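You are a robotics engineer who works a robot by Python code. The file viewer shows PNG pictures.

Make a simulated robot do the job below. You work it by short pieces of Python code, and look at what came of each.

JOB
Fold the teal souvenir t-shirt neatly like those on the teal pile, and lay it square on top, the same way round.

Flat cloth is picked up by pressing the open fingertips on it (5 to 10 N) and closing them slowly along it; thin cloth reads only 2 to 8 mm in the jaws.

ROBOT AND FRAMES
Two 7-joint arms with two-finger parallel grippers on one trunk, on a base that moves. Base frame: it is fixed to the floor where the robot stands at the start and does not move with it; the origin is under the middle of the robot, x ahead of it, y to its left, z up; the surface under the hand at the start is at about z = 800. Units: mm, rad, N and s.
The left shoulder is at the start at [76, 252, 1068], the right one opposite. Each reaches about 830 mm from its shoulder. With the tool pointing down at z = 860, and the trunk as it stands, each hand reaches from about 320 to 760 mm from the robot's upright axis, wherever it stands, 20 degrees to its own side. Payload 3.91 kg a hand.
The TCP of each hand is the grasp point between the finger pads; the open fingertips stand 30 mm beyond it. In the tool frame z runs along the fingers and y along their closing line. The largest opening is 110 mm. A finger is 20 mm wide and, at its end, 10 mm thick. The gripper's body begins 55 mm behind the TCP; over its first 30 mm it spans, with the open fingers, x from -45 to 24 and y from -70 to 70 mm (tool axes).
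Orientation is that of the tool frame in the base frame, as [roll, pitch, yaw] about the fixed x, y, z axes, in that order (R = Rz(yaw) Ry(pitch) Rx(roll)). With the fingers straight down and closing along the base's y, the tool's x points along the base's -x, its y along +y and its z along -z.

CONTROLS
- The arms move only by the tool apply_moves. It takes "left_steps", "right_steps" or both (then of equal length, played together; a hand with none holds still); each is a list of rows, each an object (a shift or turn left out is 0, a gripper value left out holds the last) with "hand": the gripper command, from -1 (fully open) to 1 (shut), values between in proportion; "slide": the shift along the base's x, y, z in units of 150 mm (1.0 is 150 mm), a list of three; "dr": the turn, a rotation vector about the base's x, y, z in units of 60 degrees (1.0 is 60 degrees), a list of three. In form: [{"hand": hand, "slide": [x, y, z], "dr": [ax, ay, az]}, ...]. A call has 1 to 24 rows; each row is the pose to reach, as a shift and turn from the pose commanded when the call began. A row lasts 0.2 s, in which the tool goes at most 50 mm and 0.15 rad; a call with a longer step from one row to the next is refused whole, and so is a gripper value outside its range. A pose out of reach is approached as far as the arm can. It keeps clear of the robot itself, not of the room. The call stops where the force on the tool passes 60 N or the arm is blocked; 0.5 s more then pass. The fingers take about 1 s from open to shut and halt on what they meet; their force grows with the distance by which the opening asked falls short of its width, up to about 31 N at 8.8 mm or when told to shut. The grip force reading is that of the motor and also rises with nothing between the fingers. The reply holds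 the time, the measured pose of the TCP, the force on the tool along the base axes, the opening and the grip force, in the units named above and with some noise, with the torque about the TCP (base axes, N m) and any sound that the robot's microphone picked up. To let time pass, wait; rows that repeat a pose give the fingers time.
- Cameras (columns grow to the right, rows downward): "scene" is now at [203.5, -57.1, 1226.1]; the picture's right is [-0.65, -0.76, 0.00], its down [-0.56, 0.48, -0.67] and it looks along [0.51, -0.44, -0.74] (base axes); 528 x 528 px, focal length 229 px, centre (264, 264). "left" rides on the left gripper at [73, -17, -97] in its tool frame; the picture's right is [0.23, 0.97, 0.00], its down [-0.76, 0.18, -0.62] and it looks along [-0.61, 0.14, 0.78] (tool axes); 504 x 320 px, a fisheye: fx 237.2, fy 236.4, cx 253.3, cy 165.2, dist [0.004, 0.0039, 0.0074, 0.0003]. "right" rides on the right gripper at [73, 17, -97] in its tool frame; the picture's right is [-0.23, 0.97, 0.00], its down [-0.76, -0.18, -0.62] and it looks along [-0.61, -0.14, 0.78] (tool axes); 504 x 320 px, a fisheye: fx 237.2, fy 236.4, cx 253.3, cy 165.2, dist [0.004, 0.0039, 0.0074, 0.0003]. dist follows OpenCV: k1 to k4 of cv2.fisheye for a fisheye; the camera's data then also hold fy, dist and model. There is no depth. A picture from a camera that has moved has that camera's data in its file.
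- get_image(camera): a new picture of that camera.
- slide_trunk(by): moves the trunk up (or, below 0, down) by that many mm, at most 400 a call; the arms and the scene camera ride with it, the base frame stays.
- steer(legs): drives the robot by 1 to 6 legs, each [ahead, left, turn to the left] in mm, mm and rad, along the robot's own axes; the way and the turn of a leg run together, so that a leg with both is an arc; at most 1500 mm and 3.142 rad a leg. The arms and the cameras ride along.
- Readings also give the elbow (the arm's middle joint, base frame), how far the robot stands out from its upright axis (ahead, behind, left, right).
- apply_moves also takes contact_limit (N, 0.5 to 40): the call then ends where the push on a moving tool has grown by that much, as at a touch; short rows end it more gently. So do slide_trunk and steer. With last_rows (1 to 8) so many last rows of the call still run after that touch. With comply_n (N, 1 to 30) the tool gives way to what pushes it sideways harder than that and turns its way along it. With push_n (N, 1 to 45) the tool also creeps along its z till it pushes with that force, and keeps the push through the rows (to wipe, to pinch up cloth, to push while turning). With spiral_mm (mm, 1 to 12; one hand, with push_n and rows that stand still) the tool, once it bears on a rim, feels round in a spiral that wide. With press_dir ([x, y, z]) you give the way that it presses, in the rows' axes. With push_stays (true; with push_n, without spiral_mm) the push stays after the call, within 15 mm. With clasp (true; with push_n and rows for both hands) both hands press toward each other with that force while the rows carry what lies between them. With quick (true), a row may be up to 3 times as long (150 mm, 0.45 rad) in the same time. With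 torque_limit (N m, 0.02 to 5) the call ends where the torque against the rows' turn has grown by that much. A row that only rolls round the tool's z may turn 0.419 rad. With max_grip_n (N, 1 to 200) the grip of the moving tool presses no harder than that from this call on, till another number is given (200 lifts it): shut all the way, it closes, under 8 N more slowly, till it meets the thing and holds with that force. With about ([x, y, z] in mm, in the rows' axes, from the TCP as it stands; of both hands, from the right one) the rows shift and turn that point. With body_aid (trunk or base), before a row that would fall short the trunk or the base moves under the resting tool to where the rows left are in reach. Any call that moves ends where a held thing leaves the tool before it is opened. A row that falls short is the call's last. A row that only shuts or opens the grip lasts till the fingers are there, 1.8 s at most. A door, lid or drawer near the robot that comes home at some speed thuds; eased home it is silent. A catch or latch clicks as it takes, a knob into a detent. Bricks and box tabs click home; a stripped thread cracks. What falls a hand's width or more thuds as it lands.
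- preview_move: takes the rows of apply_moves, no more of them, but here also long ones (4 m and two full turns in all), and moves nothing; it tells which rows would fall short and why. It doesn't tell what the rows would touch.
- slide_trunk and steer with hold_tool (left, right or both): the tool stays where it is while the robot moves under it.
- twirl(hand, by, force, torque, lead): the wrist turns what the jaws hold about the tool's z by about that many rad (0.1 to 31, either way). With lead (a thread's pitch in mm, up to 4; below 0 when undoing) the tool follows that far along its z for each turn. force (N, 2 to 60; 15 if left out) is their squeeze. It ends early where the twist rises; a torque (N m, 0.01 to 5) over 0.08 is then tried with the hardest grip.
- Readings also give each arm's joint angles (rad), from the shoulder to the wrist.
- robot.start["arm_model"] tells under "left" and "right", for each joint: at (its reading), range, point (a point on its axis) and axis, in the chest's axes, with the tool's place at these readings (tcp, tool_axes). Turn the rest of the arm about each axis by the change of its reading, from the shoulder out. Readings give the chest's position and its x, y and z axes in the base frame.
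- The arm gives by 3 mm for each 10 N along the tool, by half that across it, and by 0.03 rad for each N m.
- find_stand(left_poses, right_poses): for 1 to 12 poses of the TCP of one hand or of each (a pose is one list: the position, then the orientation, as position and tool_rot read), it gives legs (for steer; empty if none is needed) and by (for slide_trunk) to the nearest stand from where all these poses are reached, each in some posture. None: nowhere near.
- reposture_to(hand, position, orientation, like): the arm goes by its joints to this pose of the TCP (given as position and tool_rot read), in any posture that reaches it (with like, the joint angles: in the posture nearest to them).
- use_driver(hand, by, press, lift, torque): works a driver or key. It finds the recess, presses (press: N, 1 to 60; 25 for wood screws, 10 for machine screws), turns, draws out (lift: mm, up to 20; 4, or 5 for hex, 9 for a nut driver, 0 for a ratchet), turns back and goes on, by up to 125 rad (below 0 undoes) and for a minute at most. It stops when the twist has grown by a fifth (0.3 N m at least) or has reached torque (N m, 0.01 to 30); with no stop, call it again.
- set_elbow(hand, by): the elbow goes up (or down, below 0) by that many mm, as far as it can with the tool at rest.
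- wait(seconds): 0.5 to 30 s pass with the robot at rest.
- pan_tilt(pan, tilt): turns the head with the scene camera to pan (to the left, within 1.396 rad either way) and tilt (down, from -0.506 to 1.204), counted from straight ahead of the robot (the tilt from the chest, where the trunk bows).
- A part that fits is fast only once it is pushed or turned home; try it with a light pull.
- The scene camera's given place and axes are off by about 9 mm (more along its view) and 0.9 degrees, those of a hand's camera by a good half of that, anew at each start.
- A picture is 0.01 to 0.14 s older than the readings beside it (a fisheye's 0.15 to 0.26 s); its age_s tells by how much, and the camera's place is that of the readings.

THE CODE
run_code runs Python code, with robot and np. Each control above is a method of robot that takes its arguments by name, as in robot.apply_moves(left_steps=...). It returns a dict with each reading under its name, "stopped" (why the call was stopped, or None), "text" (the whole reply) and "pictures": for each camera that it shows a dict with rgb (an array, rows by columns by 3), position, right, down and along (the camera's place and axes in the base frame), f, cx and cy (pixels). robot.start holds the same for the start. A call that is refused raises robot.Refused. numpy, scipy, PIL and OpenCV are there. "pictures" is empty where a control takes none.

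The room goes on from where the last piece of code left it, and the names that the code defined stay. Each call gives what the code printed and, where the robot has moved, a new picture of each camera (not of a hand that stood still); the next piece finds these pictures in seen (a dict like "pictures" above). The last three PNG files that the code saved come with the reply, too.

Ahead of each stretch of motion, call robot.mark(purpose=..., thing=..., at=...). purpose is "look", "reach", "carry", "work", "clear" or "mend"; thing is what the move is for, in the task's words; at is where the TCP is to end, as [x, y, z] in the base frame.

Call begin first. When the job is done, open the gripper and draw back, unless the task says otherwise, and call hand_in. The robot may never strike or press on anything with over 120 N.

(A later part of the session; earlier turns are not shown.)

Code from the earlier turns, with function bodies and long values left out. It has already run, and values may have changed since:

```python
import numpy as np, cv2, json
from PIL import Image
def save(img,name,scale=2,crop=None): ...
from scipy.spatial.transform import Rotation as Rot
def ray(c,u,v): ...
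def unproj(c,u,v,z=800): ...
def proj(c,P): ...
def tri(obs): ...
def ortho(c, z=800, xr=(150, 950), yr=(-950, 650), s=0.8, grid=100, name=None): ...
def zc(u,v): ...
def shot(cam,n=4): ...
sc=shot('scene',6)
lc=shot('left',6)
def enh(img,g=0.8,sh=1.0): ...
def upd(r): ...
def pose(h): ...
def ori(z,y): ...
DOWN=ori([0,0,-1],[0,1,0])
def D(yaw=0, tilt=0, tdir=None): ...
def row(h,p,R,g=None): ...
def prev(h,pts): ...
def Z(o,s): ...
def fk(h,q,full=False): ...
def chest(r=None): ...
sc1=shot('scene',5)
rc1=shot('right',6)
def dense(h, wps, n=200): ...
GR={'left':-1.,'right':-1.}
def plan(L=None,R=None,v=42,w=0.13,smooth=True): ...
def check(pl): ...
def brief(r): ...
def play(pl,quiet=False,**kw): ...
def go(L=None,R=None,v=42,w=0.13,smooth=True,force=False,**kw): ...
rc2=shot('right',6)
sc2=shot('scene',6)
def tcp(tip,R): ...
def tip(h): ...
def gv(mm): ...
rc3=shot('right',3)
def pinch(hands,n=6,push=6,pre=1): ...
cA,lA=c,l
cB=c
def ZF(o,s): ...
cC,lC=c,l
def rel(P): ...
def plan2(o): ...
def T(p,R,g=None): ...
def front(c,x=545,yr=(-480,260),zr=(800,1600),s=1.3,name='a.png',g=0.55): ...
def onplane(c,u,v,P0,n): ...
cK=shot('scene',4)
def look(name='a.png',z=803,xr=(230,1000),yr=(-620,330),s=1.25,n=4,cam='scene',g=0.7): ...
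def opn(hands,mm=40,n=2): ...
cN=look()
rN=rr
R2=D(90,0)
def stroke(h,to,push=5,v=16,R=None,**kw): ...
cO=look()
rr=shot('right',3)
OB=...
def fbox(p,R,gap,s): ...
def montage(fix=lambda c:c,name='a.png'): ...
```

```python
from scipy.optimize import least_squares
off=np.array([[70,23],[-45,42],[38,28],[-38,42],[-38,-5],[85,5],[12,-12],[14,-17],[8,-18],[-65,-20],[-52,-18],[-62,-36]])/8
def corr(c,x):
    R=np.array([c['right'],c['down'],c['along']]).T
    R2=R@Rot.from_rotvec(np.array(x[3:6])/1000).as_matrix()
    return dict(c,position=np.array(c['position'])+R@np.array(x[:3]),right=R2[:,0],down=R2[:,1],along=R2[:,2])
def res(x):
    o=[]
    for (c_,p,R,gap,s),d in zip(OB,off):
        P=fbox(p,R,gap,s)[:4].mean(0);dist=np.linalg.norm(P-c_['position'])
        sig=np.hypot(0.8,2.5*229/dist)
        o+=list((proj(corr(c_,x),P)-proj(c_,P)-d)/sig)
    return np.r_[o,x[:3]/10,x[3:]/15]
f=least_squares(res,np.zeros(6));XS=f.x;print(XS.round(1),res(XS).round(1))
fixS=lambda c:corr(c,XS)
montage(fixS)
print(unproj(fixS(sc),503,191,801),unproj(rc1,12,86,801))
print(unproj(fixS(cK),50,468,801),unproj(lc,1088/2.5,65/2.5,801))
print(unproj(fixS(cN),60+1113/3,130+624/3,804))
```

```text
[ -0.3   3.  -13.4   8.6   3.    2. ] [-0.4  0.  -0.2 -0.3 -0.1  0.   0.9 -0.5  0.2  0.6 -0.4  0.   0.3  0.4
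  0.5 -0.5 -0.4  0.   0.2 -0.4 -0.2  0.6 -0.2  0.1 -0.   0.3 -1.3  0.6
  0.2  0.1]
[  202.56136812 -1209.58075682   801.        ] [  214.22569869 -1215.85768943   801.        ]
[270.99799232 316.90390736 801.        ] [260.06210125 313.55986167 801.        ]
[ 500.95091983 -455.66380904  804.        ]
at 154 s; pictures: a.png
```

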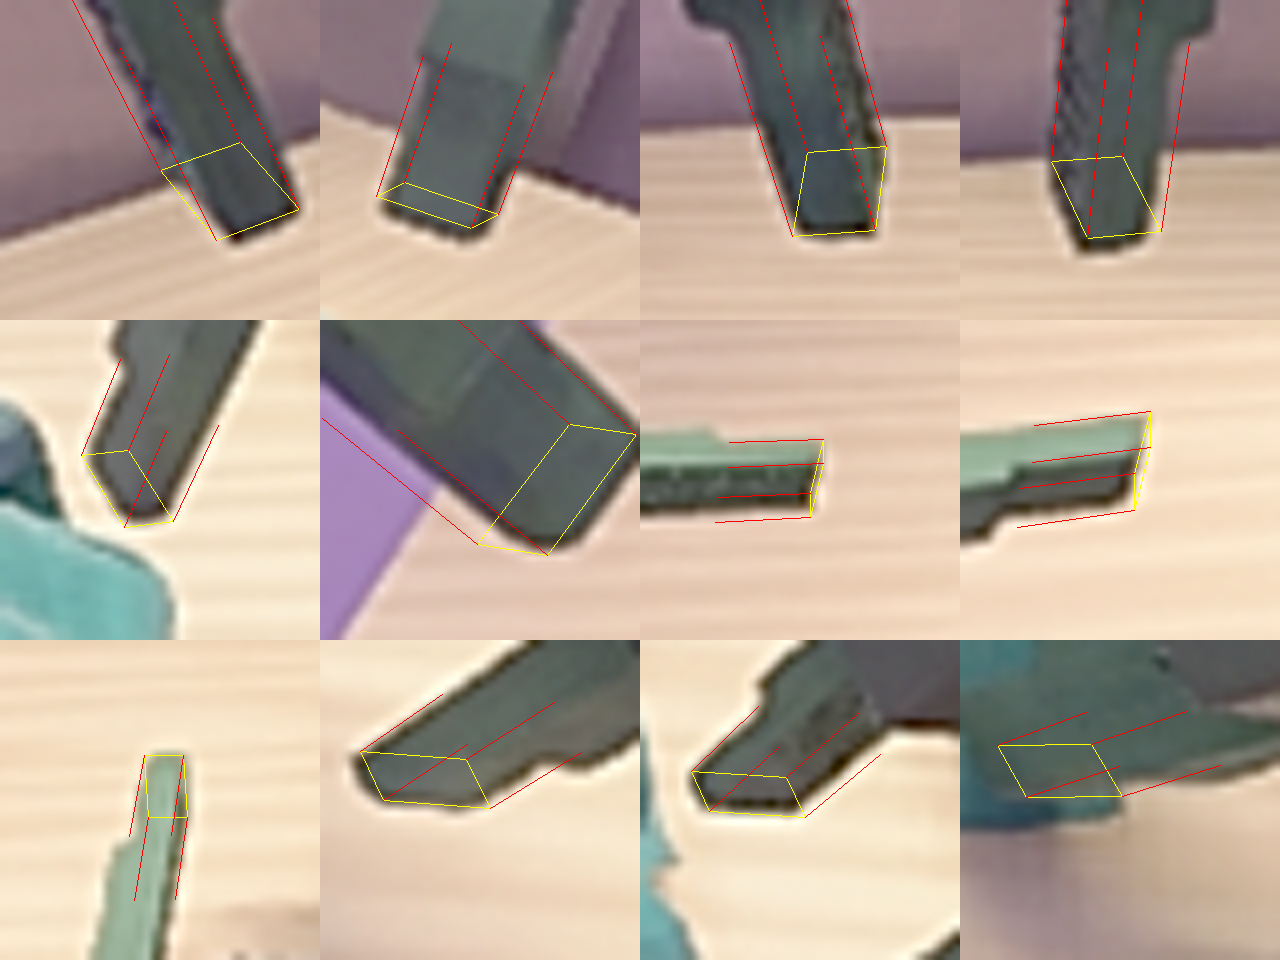

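```python
_shot=shot
def shot(cam,n=4):
    c=_shot(cam,n)
    return fixS(c) if cam=='scene' else c
def olive(c,guess=(520,-738,842)):
    u,v=proj(c,np.array(guess)).round().astype(int);im=c['rgb'][v-9:v+10,u-9:u+10].astype(float)
    w=np.clip(np.minimum(im[...,1],im[...,0]*1.2)-im[...,2]-12,0,None)**2
    yy,xx=np.mgrid[v-9:v+10,u-9:u+10];return (w*xx).sum()/w.sum(),(w*yy).sum()/w.sum()
views=[fixS(sc),fixS(sc2),fixS(cA),fixS(cB),fixS(cK)]
ob=[(c_,*olive(c_)) for c_ in views];print(tri(ob));print(tri(ob+[(rc1,*olive(rc1))]));print(tri([(rc1,*olive(rc1)),(rc2,*olive(rc2))]))
zP=tri(ob+[(rc1,*olive(rc1))])[0][2]
a=ortho(fixS(cA),z=zP,xr=(320,760),yr=(-920,-540),s=1.7,grid=50);b=ortho(rc1,z=zP,xr=(320,760),yr=(-920,-540),s=1.7,grid=50)
Image.fromarray(np.hstack([a,b])).save('b.png')
cO=look()
```

```text
(array([ 508.9, -729.9,  854.2]), array([0.7, 1.9, 1.6, 2. , 0.5]))
(array([ 511.2, -734.1,  851. ]), array([1.5, 1.7, 1. , 2.5, 1.2, 0.9]))
(array([ 518.3, -739.1,  839.1]), array([0.4, 0.4]))
at 154 s; pictures: b.png, a.png
```

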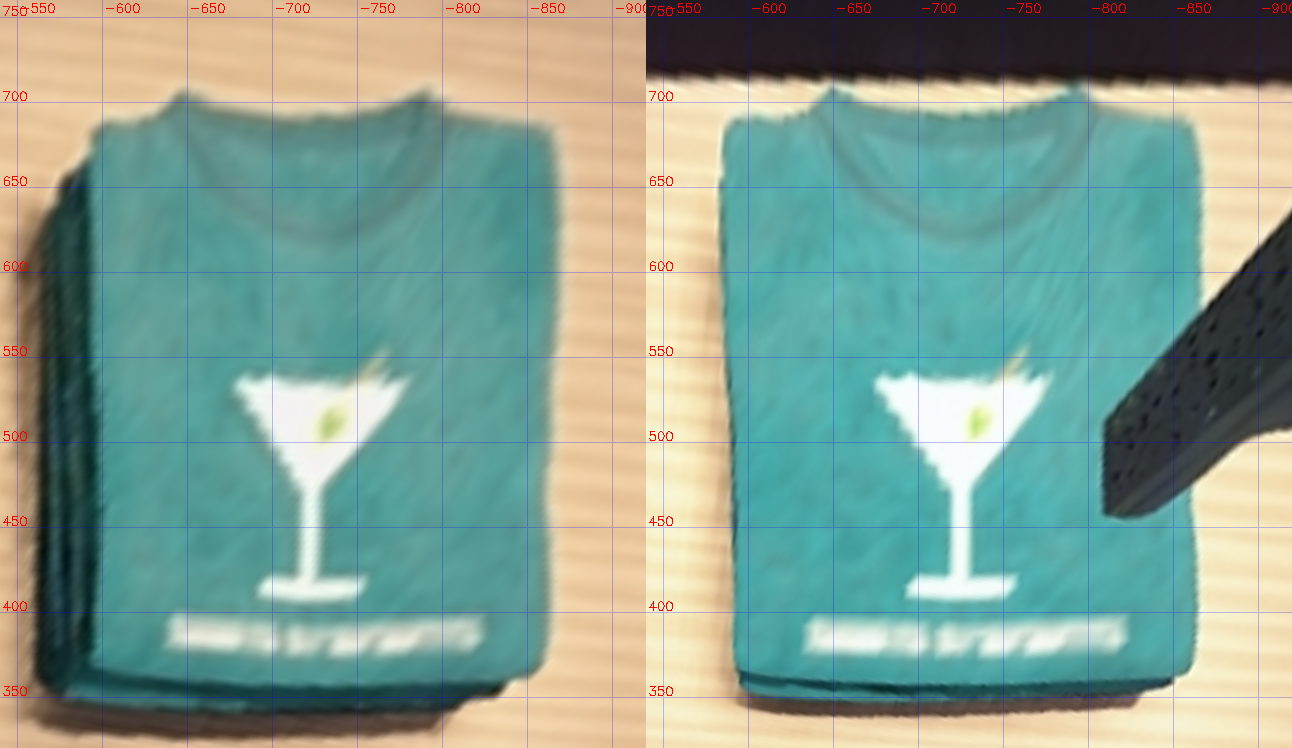

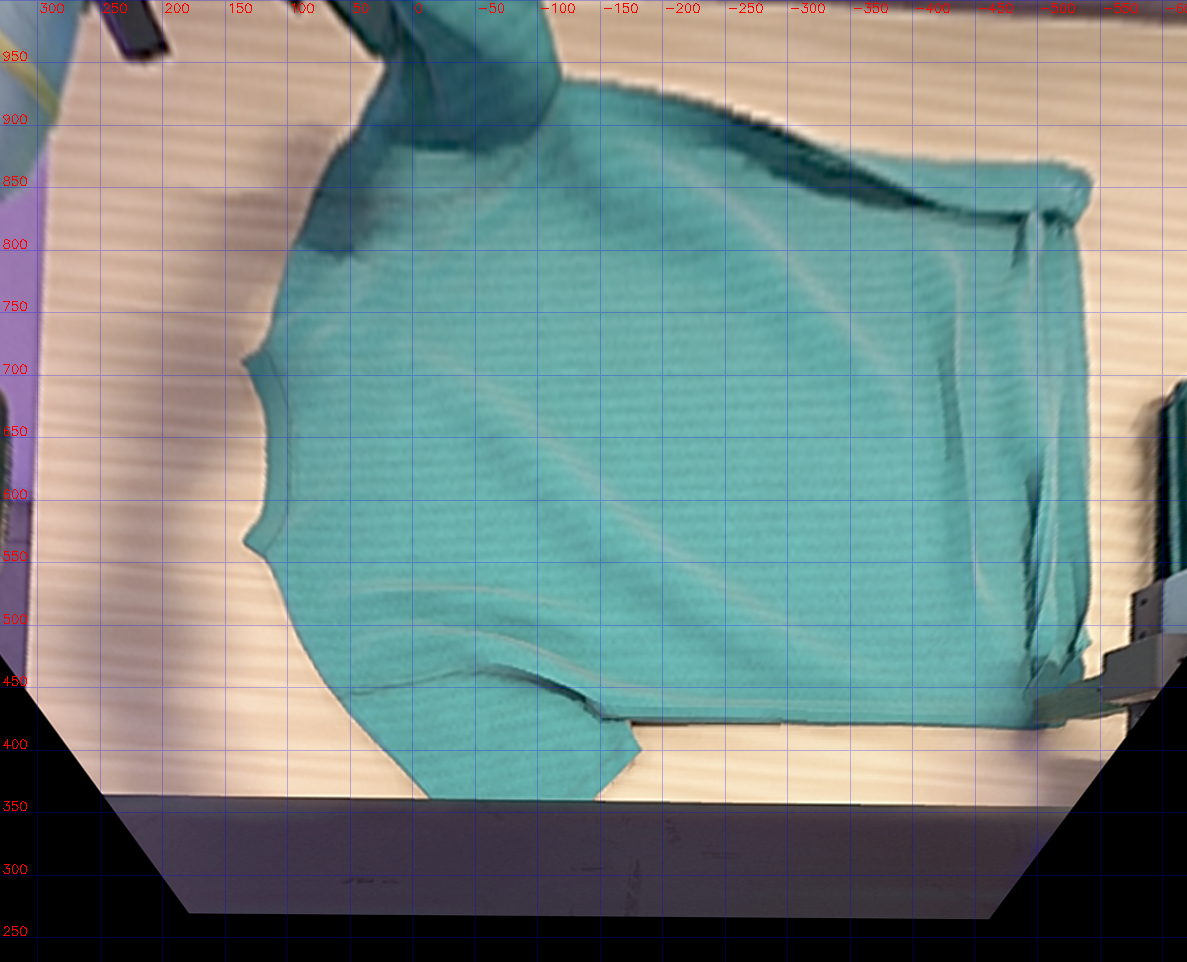

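```python
R2=D(90,0)
robot.mark(purpose='work',thing='hem of the teal t-shirt: brush it flat',at=[615,-560,837])
r=go(R=[T([436,-510,832],R2,gv(20)),T([530,-440,845],R2,gv(90)),T([612,-398,826],R2,gv(110)),T([614,-412,807.5],R2)],v=36,quiet=True)
r=go(R=[T([614,-556,807],R2)],v=20)
R3=D(90,14,0)
robot.mark(purpose='reach',thing='far hem corner of the teal t-shirt',at=tcp([835,-515,812],R3).tolist())
r=go(R=[T([625,-560,835],R2),T([730,-545,872],D(90,7,0),gv(70)),T([822,-515,868],R3,gv(52))],v=36)
cP=look()
rr=shot('right',4);rP=rr;save(enh(rr['rgb'][::-1,::-1],g=0.7,sh=0.7),'c.png',2.5)
ortho(dict(rr,rgb=enh(rr['rgb'],g=0.7,sh=0.6)),z=810,xr=(660,920),yr=(-600,-320),s=4,grid=20,name='b.png')
```

```text
t 158.8 stopped: None chest [180.0, -141.0, 1070.1] ["right joints allow a turn about the tool's z of: [4.363, -1.92]"]
left: p=[872.8, 18.4, 895.8] z=[ 0.38 -0.49 -0.78] y=[0.79 0.61 0.  ] F=[0.0, -0.6, 0.1] gap=2.7 gf=24.5 q=[1.82, 0.33, -0.82, 0.9, 1.25, -1.27, -0.55] el=[511.0, 196.0, 979.0]
right: p=[614.1, -556.4, 837.6] z=[-0.  0. -1.] y=[-1. -0.  0.] F=[-0.1, 0.0, 0.3] gap=110.0 gf=0.0 q=[-0.42, 2.06, 0.7, 1.78, 1.78, -1.19, -1.04] el=[352.0, -679.0, 1136.0]
t 160.8 stopped: None chest [179.6, -141.3, 1070.1] ["right joints allow a turn about the tool's z of: [4.189, -1.745]"]
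left: p=[872.5, 18.1, 896.2] z=[ 0.38 -0.49 -0.78] y=[0.79 0.62 0.  ] F=[-0.3, -0.5, -0.1] gap=2.7 gf=23.6 q=[1.82, 0.33, -0.82, 0.9, 1.25, -1.27, -0.55] el=[511.0, 196.0, 980.0]
right: p=[813.7, -514.2, 897.5] z=[ 0.24  0.   -0.97] y=[-0.97  0.   -0.24] F=[0.2, -0.1, 0.5] gap=52.1 gf=0.1 q=[-0.66, 2.52, 0.91, 1.04, 1.98, -1.1, -1.28] el=[469.0, -568.0, 1138.0]
at 161 s; pictures: scene, right, a.png, c.png, b.png
```

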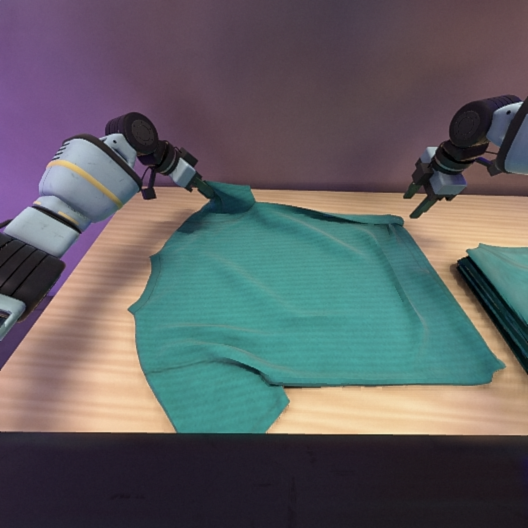

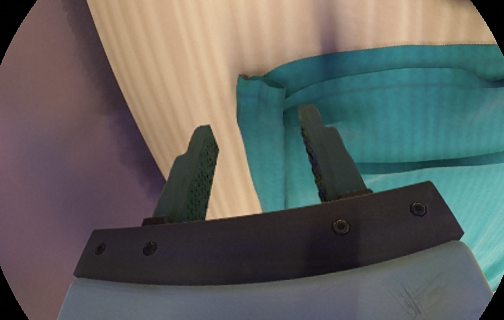

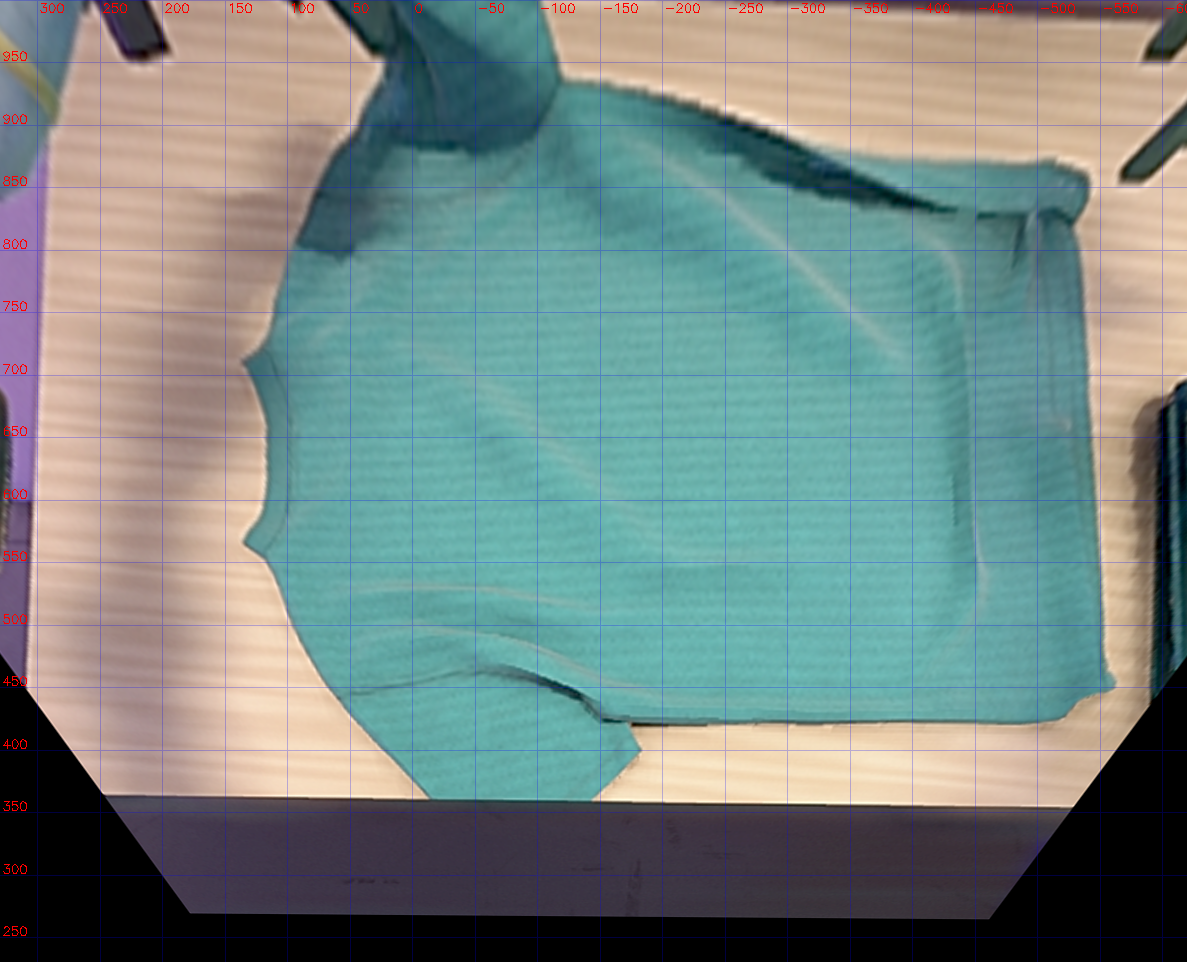

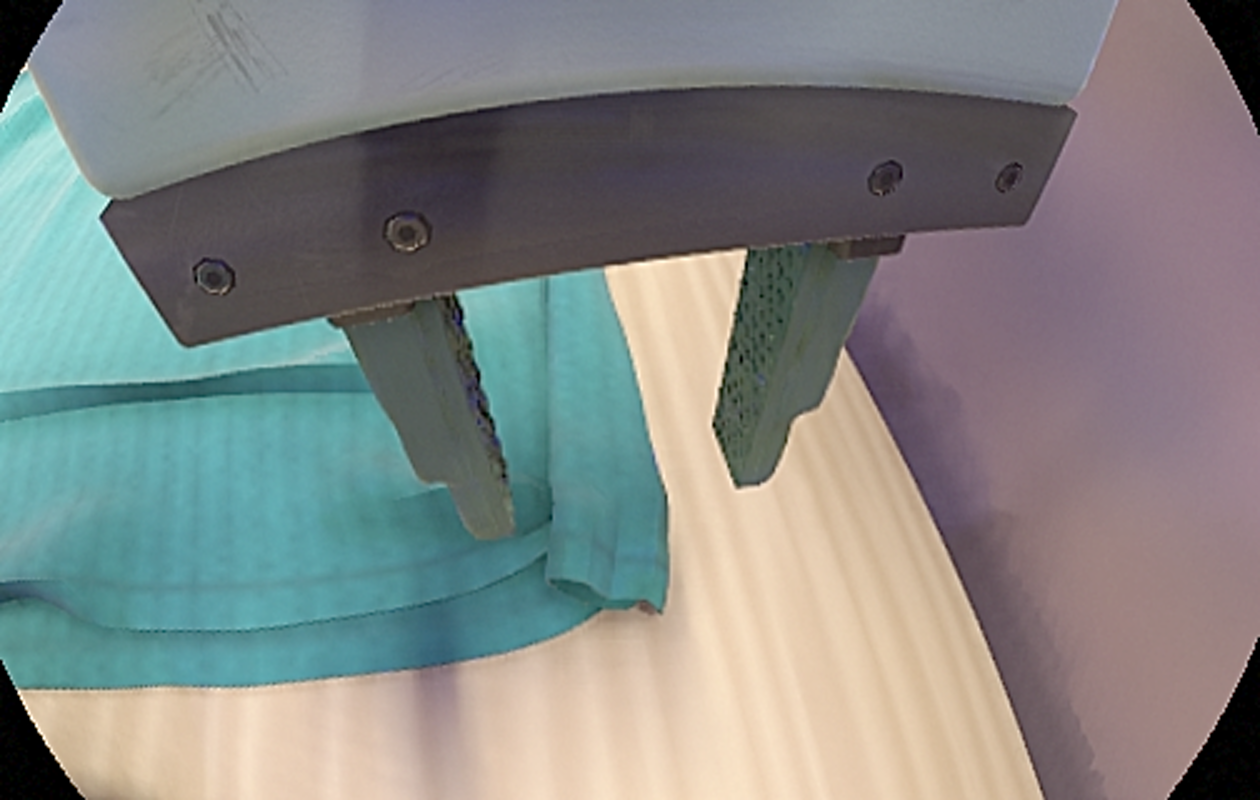

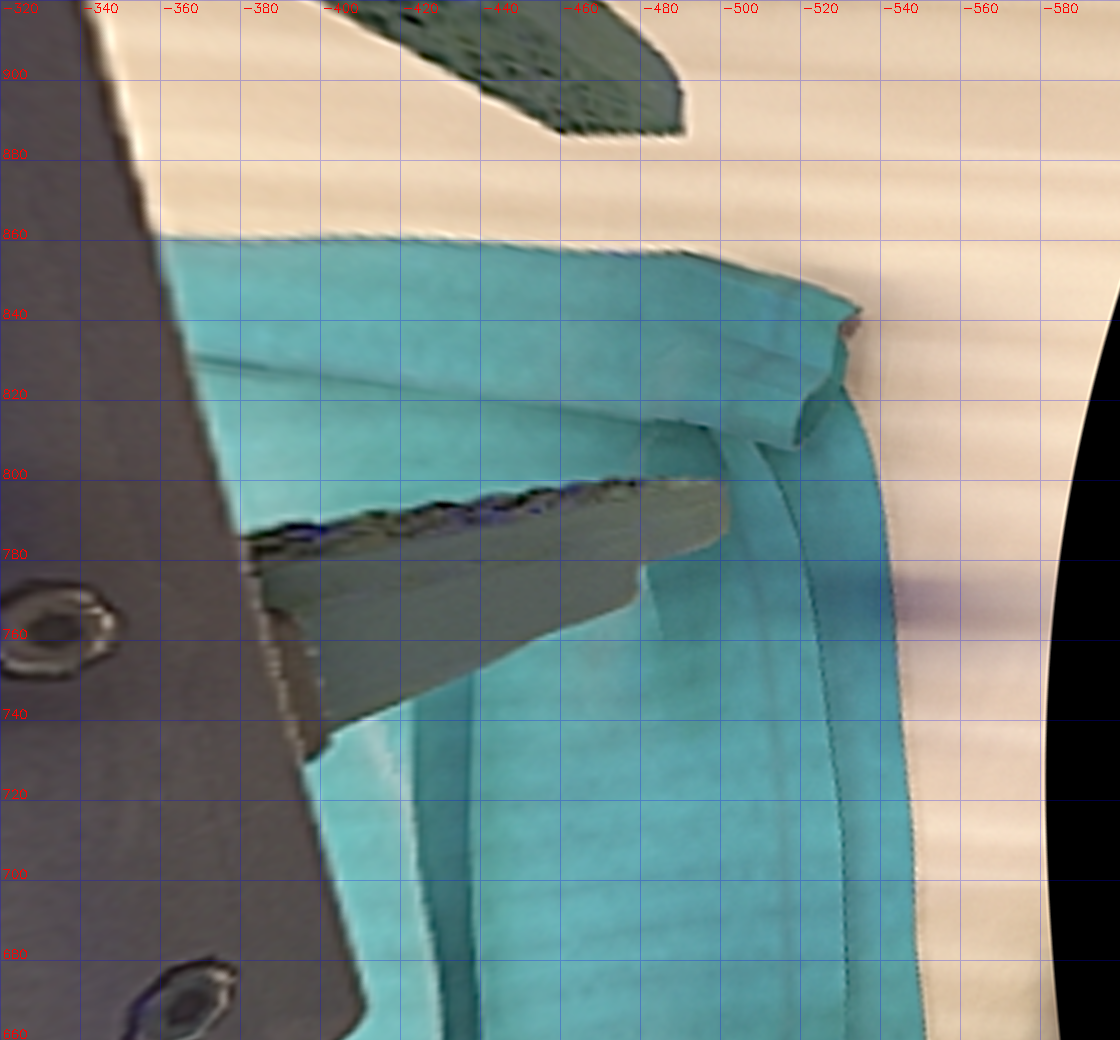

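```python
zq=ZF((0,0),2.5)
save(enh(cP['rgb'],g=0.6,sh=0.7),'b.png',14,(345,200,420,240))
for nm,uv in (('corner',(548,580)),('fold corner',(662,612)),('edge',(548,400)),('fold',(667,500))):
    d=ray(rP,*zq(*uv));o=np.array(rP['position'])
    Ps=[o+d*(z-o[2])/d[2] for z in (803,810,817,824,831)]
    print(nm,[p.round().tolist() for p in Ps]);print('   ',[((proj(cP,p)-[345,200]+.5)*14).round().tolist() for p in Ps])
```

```text
corner [[810.0, -516.0, 803.0], [808.0, -519.0, 810.0], [807.0, -521.0, 817.0], [806.0, -524.0, 824.0], [804.0, -527.0, 831.0]]
    [[764.0, 403.0], [797.0, 380.0], [830.0, 357.0], [865.0, 333.0], [900.0, 309.0]]
fold corner [[846.0, -533.0, 803.0], [843.0, -535.0, 810.0], [841.0, -537.0, 817.0], [838.0, -539.0, 824.0], [835.0, -541.0, 831.0]]
    [[777.0, 284.0], [809.0, 265.0], [841.0, 246.0], [874.0, 226.0], [907.0, 206.0]]
edge [[822.0, -439.0, 803.0], [820.0, -444.0, 810.0], [819.0, -450.0, 817.0], [817.0, -456.0, 824.0], [815.0, -461.0, 831.0]]
    [[351.0, 363.0], [395.0, 341.0], [440.0, 319.0], [486.0, 297.0], [533.0, 274.0]]
fold [[860.0, -489.0, 803.0], [857.0, -493.0, 810.0], [854.0, -497.0, 817.0], [850.0, -500.0, 824.0], [847.0, -504.0, 831.0]]
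    [[540.0, 241.0], [578.0, 223.0], [616.0, 206.0], [655.0, 187.0], [695.0, 169.0]]
at 161 s; pictures: b.png
```

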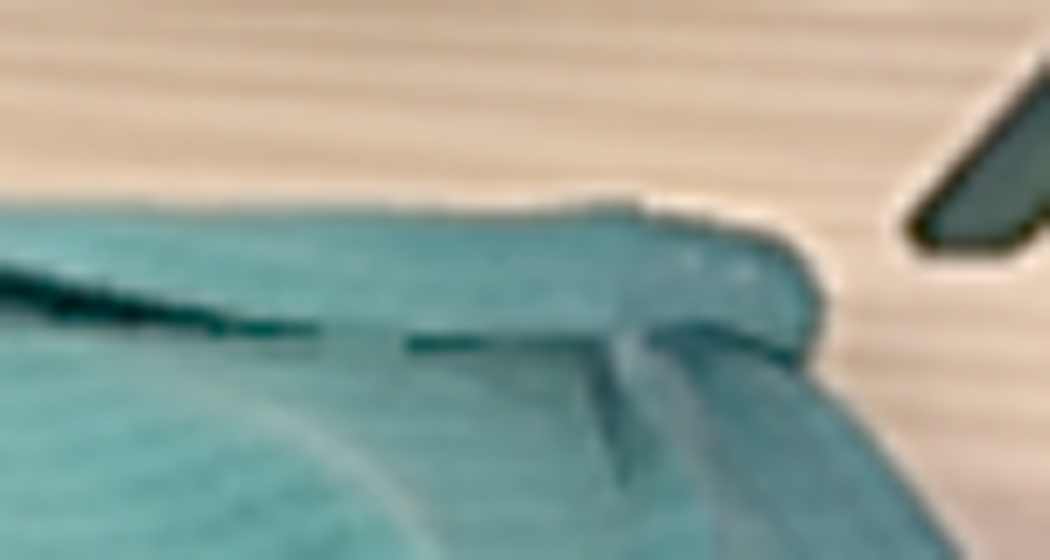

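```python
R3=D(90,8,0)
robot.mark(purpose='reach',thing='far side edge of the teal t-shirt',at=tcp([836,-470,811],R3).tolist())
r=go(R=[T([835,-478,838],R3,gv(58)),T([836,-470,811],R3)],v=24)
rr=shot('right',2);save(enh(rr['rgb'][::-1,::-1],g=0.7,sh=0.7),'b.png',2.2)
```

```text
PREVIEW 4 rows: right hand would fall short: row 2, 3, 4 (row 2: joint 2 at its end (1 is at the shoulder); short by 9.0 mm and 0.017 rad; another posture of the arm reaches the last pose; with body_aid the robot looks for a place from which the rows are in reach)
Traceback (most recent call last):
  File "code56", line 4, in <module>
    r=go(R=[T([835,-478,838],R3,gv(58)),T([836,-470,811],R3)],v=24)
  File "code7", line 52, in go
    if not force: raise RuntimeError('not in reach')
                  ^^^^^^^^^^^^^^^^^^^^^^^^^^^^^^^^^^
RuntimeError: not in reach
at 161 s; pictures: scene
```

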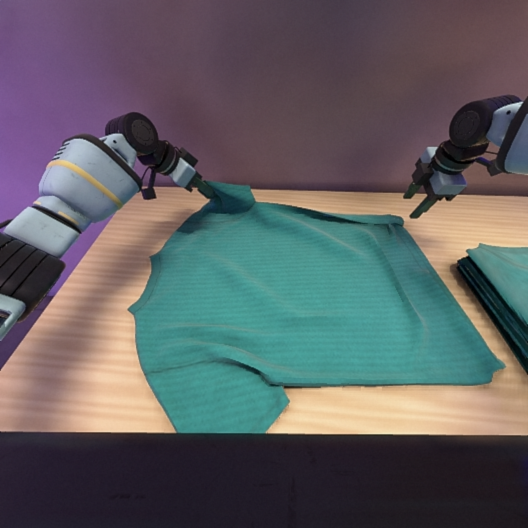

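```python
def DD(yaw,tx,ty):
    # lean: tips toward +x by tx, toward +y by ty (deg)
    return Rot.from_euler('y',-tx,degrees=True)*Rot.from_euler('x',ty,degrees=True)*D(yaw,0)
for tx,ty in ((8,12),(8,20),(10,15),(12,10),(12,20),(14,0)):
    Rr=DD(90,tx,ty);print(tx,ty,Rr.as_matrix()[:,2].round(2),check(plan(R=[T([835,-478,838],Rr),T([836,-470,812],Rr)],v=24))[:150])
```

```text
8 12 [ 0.14  0.21 -0.97] 4 rows: right hand would fall short: row 2, 3, 4 (row 2: joint 2 at its end (1 is at the shoulder); short by 5.0 mm and 0.017 rad; another posture of 
8 20 [ 0.13  0.34 -0.93] 4 rows: right hand would fall short: row 3, 4 (row 3: joint 2 at its end (1 is at the shoulder); short by 17.0 mm and 0.105 rad; another posture of th
10 15 [ 0.17  0.26 -0.95] 4 rows: right hand would fall short: row 3, 4 (row 3: joint 2 at its end (1 is at the shoulder); short by 6.0 mm and 0.017 rad; another posture of the
12 10 [ 0.2   0.17 -0.96] 4 rows: every row is in reach
12 20 [ 0.2   0.34 -0.92] 4 rows: every row is in reach
14 0 [ 0.24  0.   -0.97] 4 rows: every row is in reach
at 161 s; pictures: scene
```

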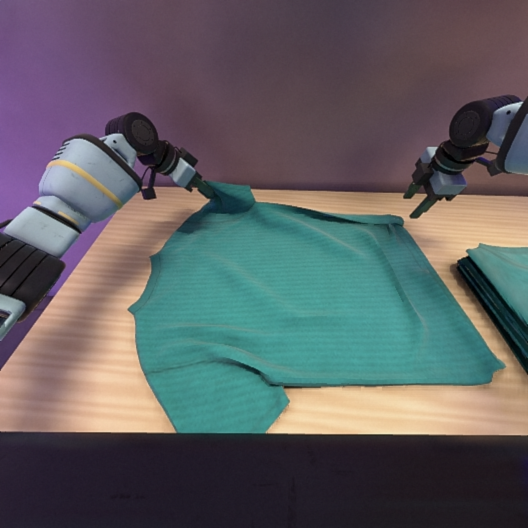

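```python
a=cv2.resize(enh(rc3['rgb'],g=0.45,sh=0.8)[120:300,420:504],None,fx=6,fy=6,interpolation=cv2.INTER_CUBIC)
b=cv2.resize(enh(rN['rgb'],g=0.45,sh=0.8)[120:300,420:504],None,fx=6,fy=6,interpolation=cv2.INTER_CUBIC)
Image.fromarray(np.hstack([a,b])).save('a.png')
print(rc3['position'],rN['position'])
```

```text
[ 439.7 -529.4  917.3] [ 485.6 -512.2 1007.6]
at 161 s; pictures: a.png
```

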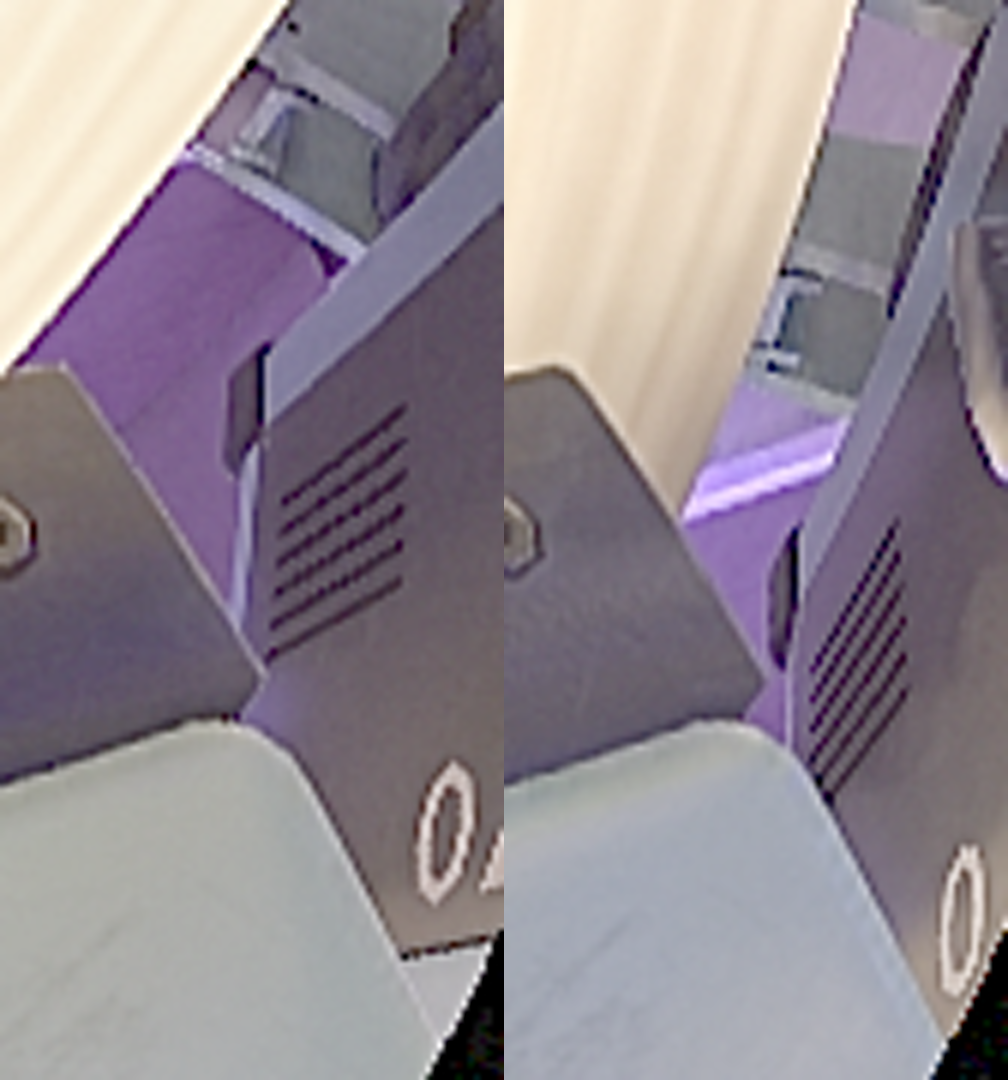

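```python
zz=Z((420,120),6)
r3=dict(rc3,position=np.array(rc3['position'])+[121.4,-0.4,-8.7])
for nm,a,b in (('corner',(268,342),(797-504,530)),('vent',(405,410),(897-504,522)),('zero',(445,830),(962-504,920)),('vent2',(272,655),(830-504,795))):
    print(nm,tri([(r3,*zz(*a)),(rN,*zz(*b))]))
```

```text
corner (array([ 59.3,  19.6, 726.4]), array([2.7, 2.7]))
vent (array([ 128.1, -114. ,  810.3]), array([3.2, 3.2]))
zero (array([ 221.1, -155.3,  947.4]), array([1.8, 1.8]))
vent2 (array([166. , -37.8, 866.9]), array([8.6, 8.6]))
at 161 s; pictures: none, as the robot has not moved
```

```python
r=upd(robot.steer(legs=[[40,0,0]],hold_tool='both'));print(r['stopped'],r['robot x, y, heading'])
R3=DD(90,3,0)
r=go(R=[T([836,-478,838],R3,gv(58)),T([836,-470,809],R3)],v=24)
rr=shot('right',2);save(enh(rr['rgb'][::-1,::-1],g=0.7,sh=0.7),'b.png',2.2)
```

```text
None [163.2, -140.0, -0.007]
t 164.4 stopped: None chest [219.8, -141.5, 1070.7] ["right joints allow a turn about the tool's z of: [4.189, -1.745]"]
left: p=[873.4, 17.3, 895.8] z=[ 0.38 -0.49 -0.79] y=[0.79 0.62 0.  ] F=[-0.1, -0.3, 0.0] gap=2.7 gf=23.7 q=[1.73, 0.45, -0.82, 1.2, 1.24, -1.3, -0.39] el=[531.0, 233.0, 956.0]
right: p=[835.1, -471.1, 838.4] z=[ 0.05 -0.   -1.  ] y=[-1.   -0.   -0.05] F=[0.5, -0.1, 0.5] gap=59.1 gf=0.0 q=[-1.02, 2.56, 1.49, 0.96, 1.59, -1.44, -1.2] el=[529.0, -553.0, 1052.0]
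at 165 s; pictures: scene, right, b.png
```

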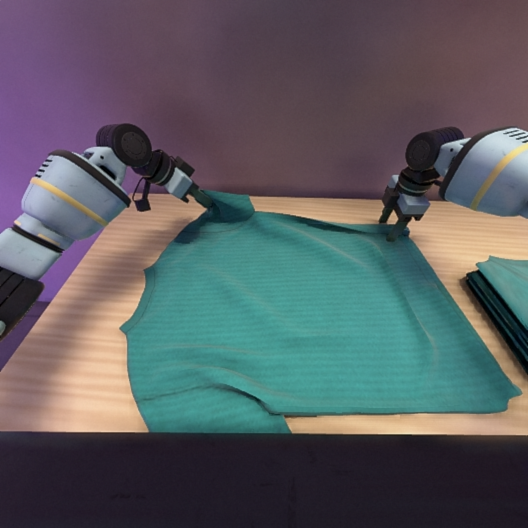

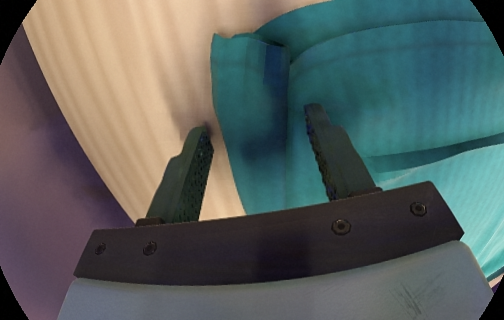

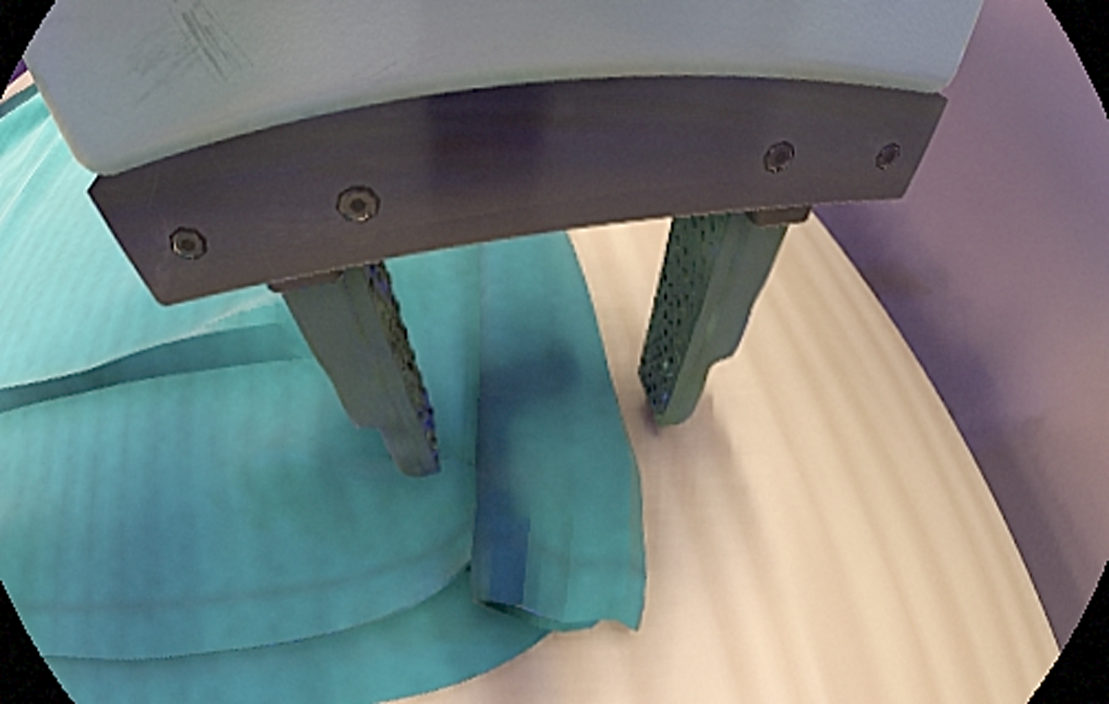

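```python
r=upd(robot.apply_moves(right_steps=[{'hand':gv(44),'slide':[-2/150,0,0.5/150]},{'hand':gv(28),'slide':[-5/150,0,1/150]},{'hand':gv(14),'slide':[-8/150,0,1/150]},{'hand':1,'slide':[-10/150,0,1/150]},{'hand':1,'slide':[-10/150,0,1/150]}]));GR['right']=1.;brief(r)
rr=shot('right',2);save(enh(rr['rgb'][::-1,::-1],g=0.7,sh=0.7),'b.png',2.2)
```

```text
t 166.4 stopped: None chest [219.7, -141.2, 1070.7] ["right joints allow a turn about the tool's z of: [4.189, -1.745]"]
left: p=[873.2, 17.5, 895.5] z=[ 0.38 -0.49 -0.79] y=[0.79 0.62 0.  ] F=[0.1, -0.7, -0.1] gap=2.7 gf=24.4 q=[1.73, 0.45, -0.82, 1.2, 1.24, -1.3, -0.39] el=[531.0, 233.0, 956.0]
right: p=[825.1, -470.2, 839.4] z=[ 0.05 -0.   -1.  ] y=[-1.   -0.   -0.05] F=[0.5, 0.4, 2.9] gap=3.2 gf=14.8 q=[-1.02, 2.52, 1.48, 1.04, 1.59, -1.44, -1.16] el=[522.0, -564.0, 1054.0]
at 167 s; pictures: scene, right, b.png
```

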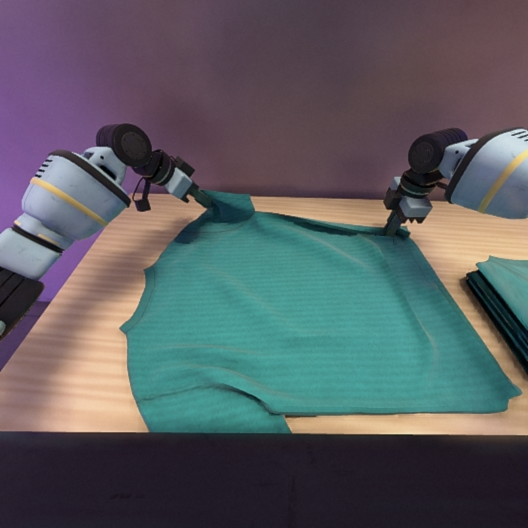

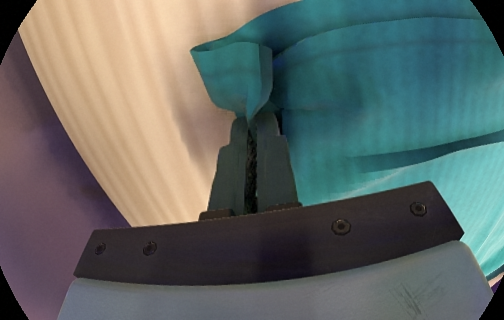

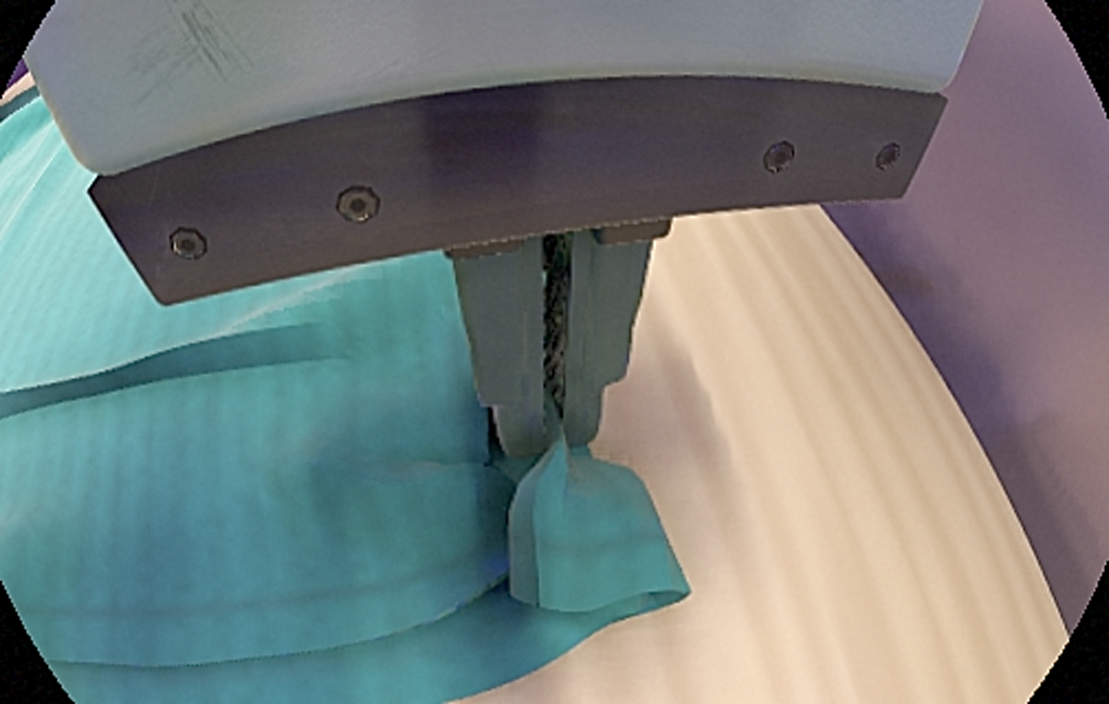

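```python
RLf=D(-45,22,45);RRf=DD(90,18,0)
LW=[T([845,-35,940],D(-50,28,-30)),T([775,-60,965],D(-48,18,5)),T([690,-68,925],D(-45,20,35)),T([622,-70,835],RLf)]
RW=[T([822,-470,835],DD(90,6,0)),T([795,-470,862],DD(90,10,0)),T([758,-470,855],DD(90,15,0)),T([727,-470,824],RRf)]
robot.mark(purpose='work',thing='far side of the teal t-shirt: fold it in',at=LW[-1][0].tolist())
r=go(L=LW,R=RW,v=24)
cQ=look()
save(enh(cQ['rgb'],g=0.6,sh=0.6),'b.png',3,(80,150,528,440))
```

```text
t 171.1 stopped: None chest [219.7, -141.3, 1071.6] ["left joints allow a turn about the tool's z of: [3.84, -2.094]", "right joints allow a turn about the tool's z of: [3.665, -2.269]"]
left: p=[614.0, -77.7, 862.7] z=[ 0.26  0.26 -0.93] y=[0.65 0.66 0.37] F=[-0.5, 0.1, 0.0] gap=2.7 gf=23.9 q=[2.21, 0.3, -1.72, 1.97, 1.35, -1.72, 0.89] el=[565.0, 179.0, 1082.0]
right: p=[717.9, -470.5, 853.1] z=[ 0.31  0.   -0.95] y=[-0.95  0.   -0.31] F=[0.3, 0.0, 0.8] gap=3.2 gf=14.3 q=[-0.84, 2.1, 1.28, 1.86, 1.37, -1.19, -0.71] el=[426.0, -667.0, 1085.0]
at 171 s; pictures: scene, right, left, a.png, b.png
```

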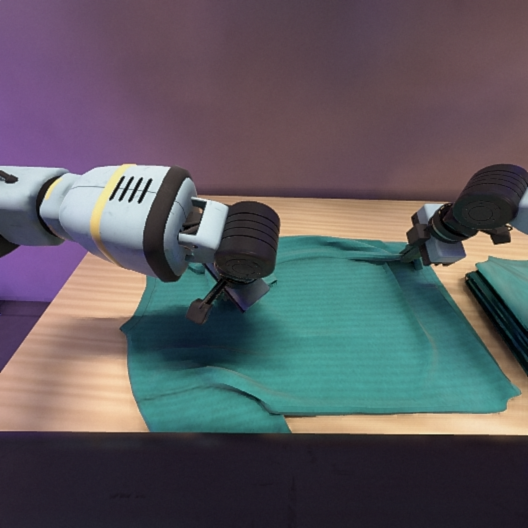

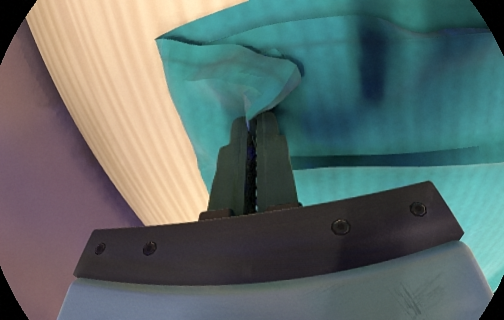

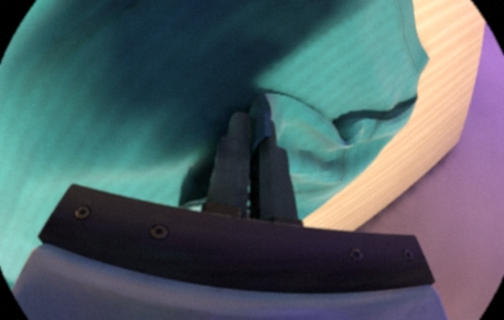

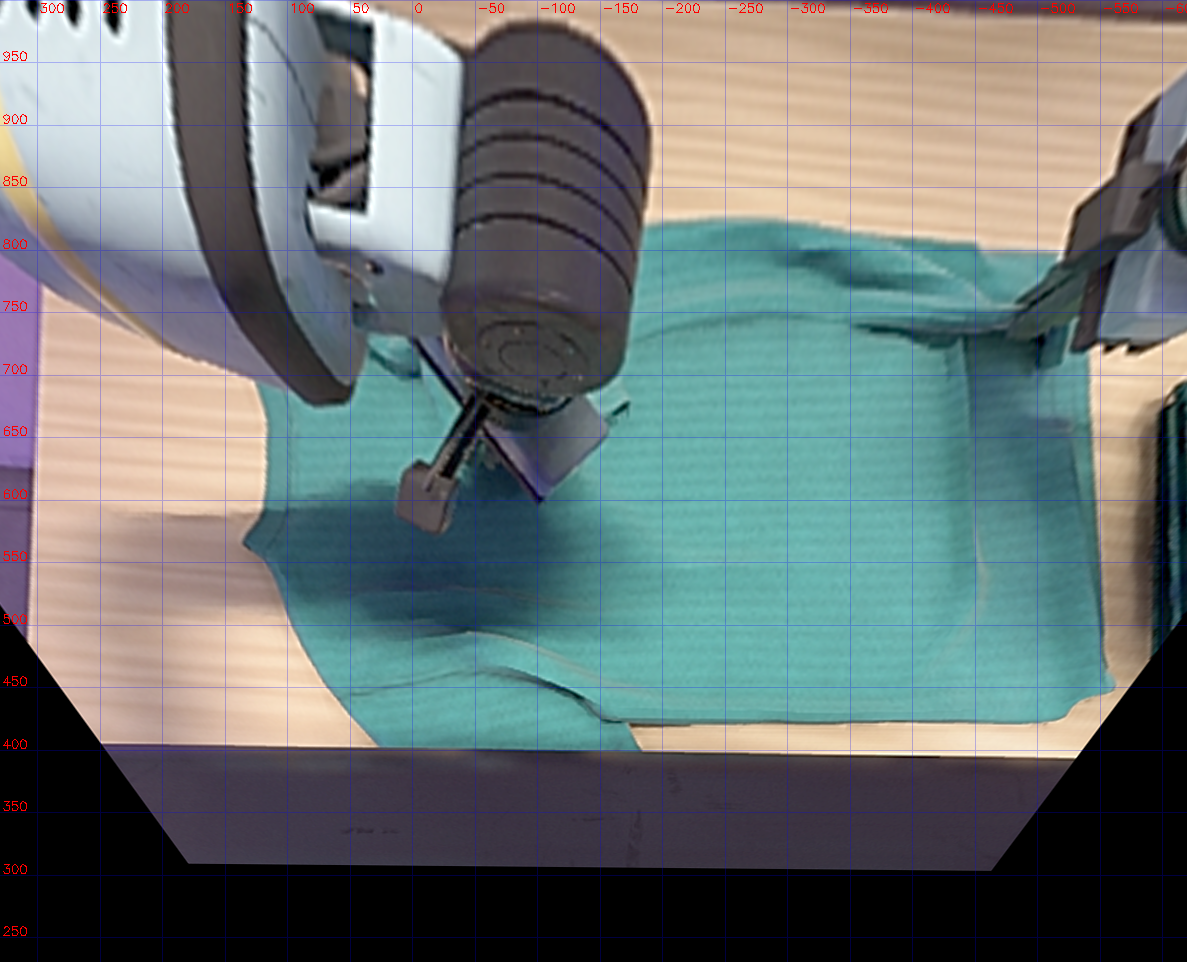

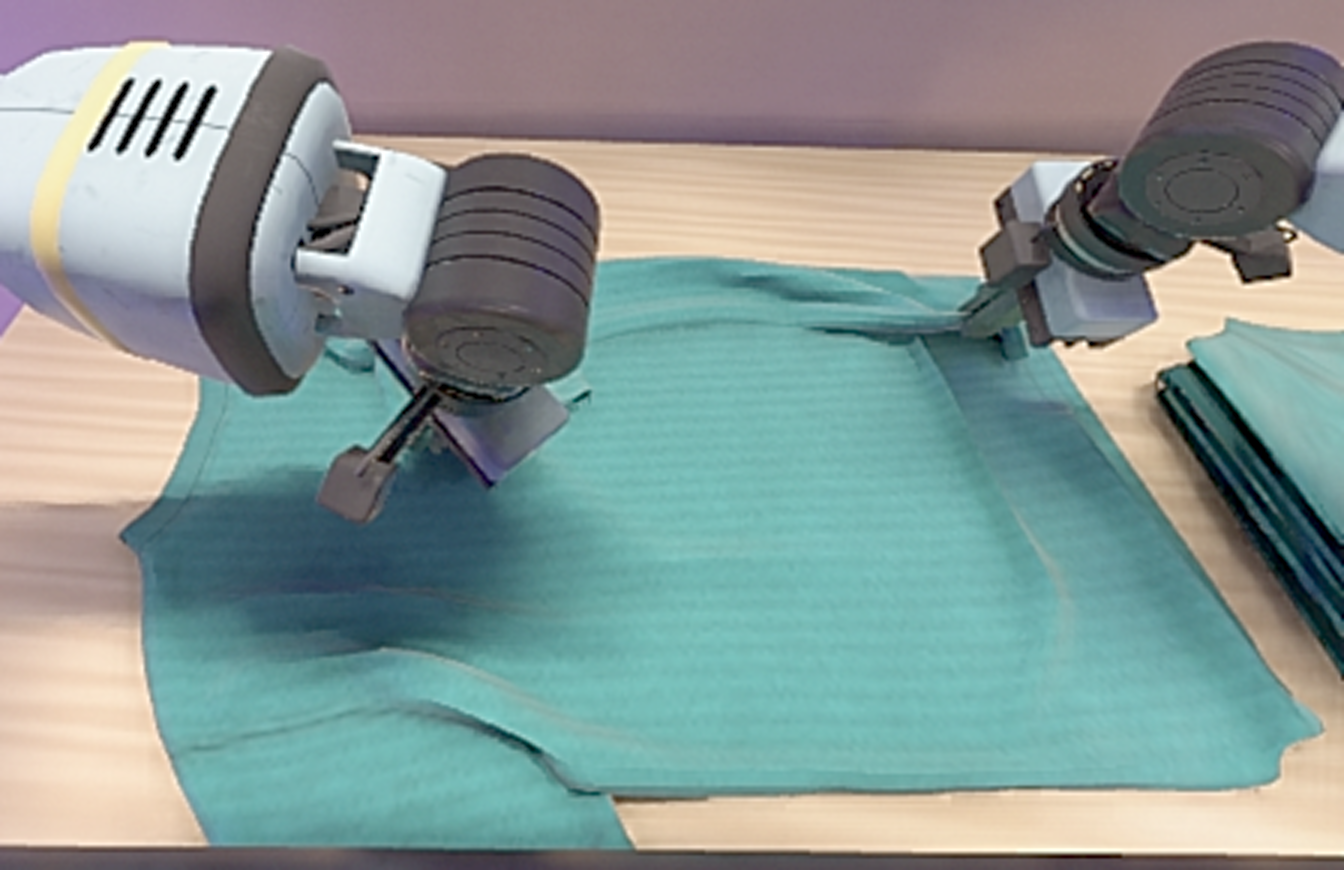

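```python
l=shot('left',5);rr=shot('right',4);lQ,rQ=l,rr
save(enh(l['rgb'][::-1,::-1],g=0.6,sh=0.9),'a.png',2.6)
ortho(dict(l,rgb=enh(l['rgb'],g=0.6,sh=0.9)),z=806,xr=(520,880),yr=(-200,200),s=2.6,grid=20,name='b.png')
ortho(dict(rr,rgb=enh(rr['rgb'],g=0.7,sh=0.6)),z=806,xr=(620,880),yr=(-600,-300),s=3.4,grid=20,name='c.png')
```

```text
at 171 s; pictures: a.png, b.png, c.png
```

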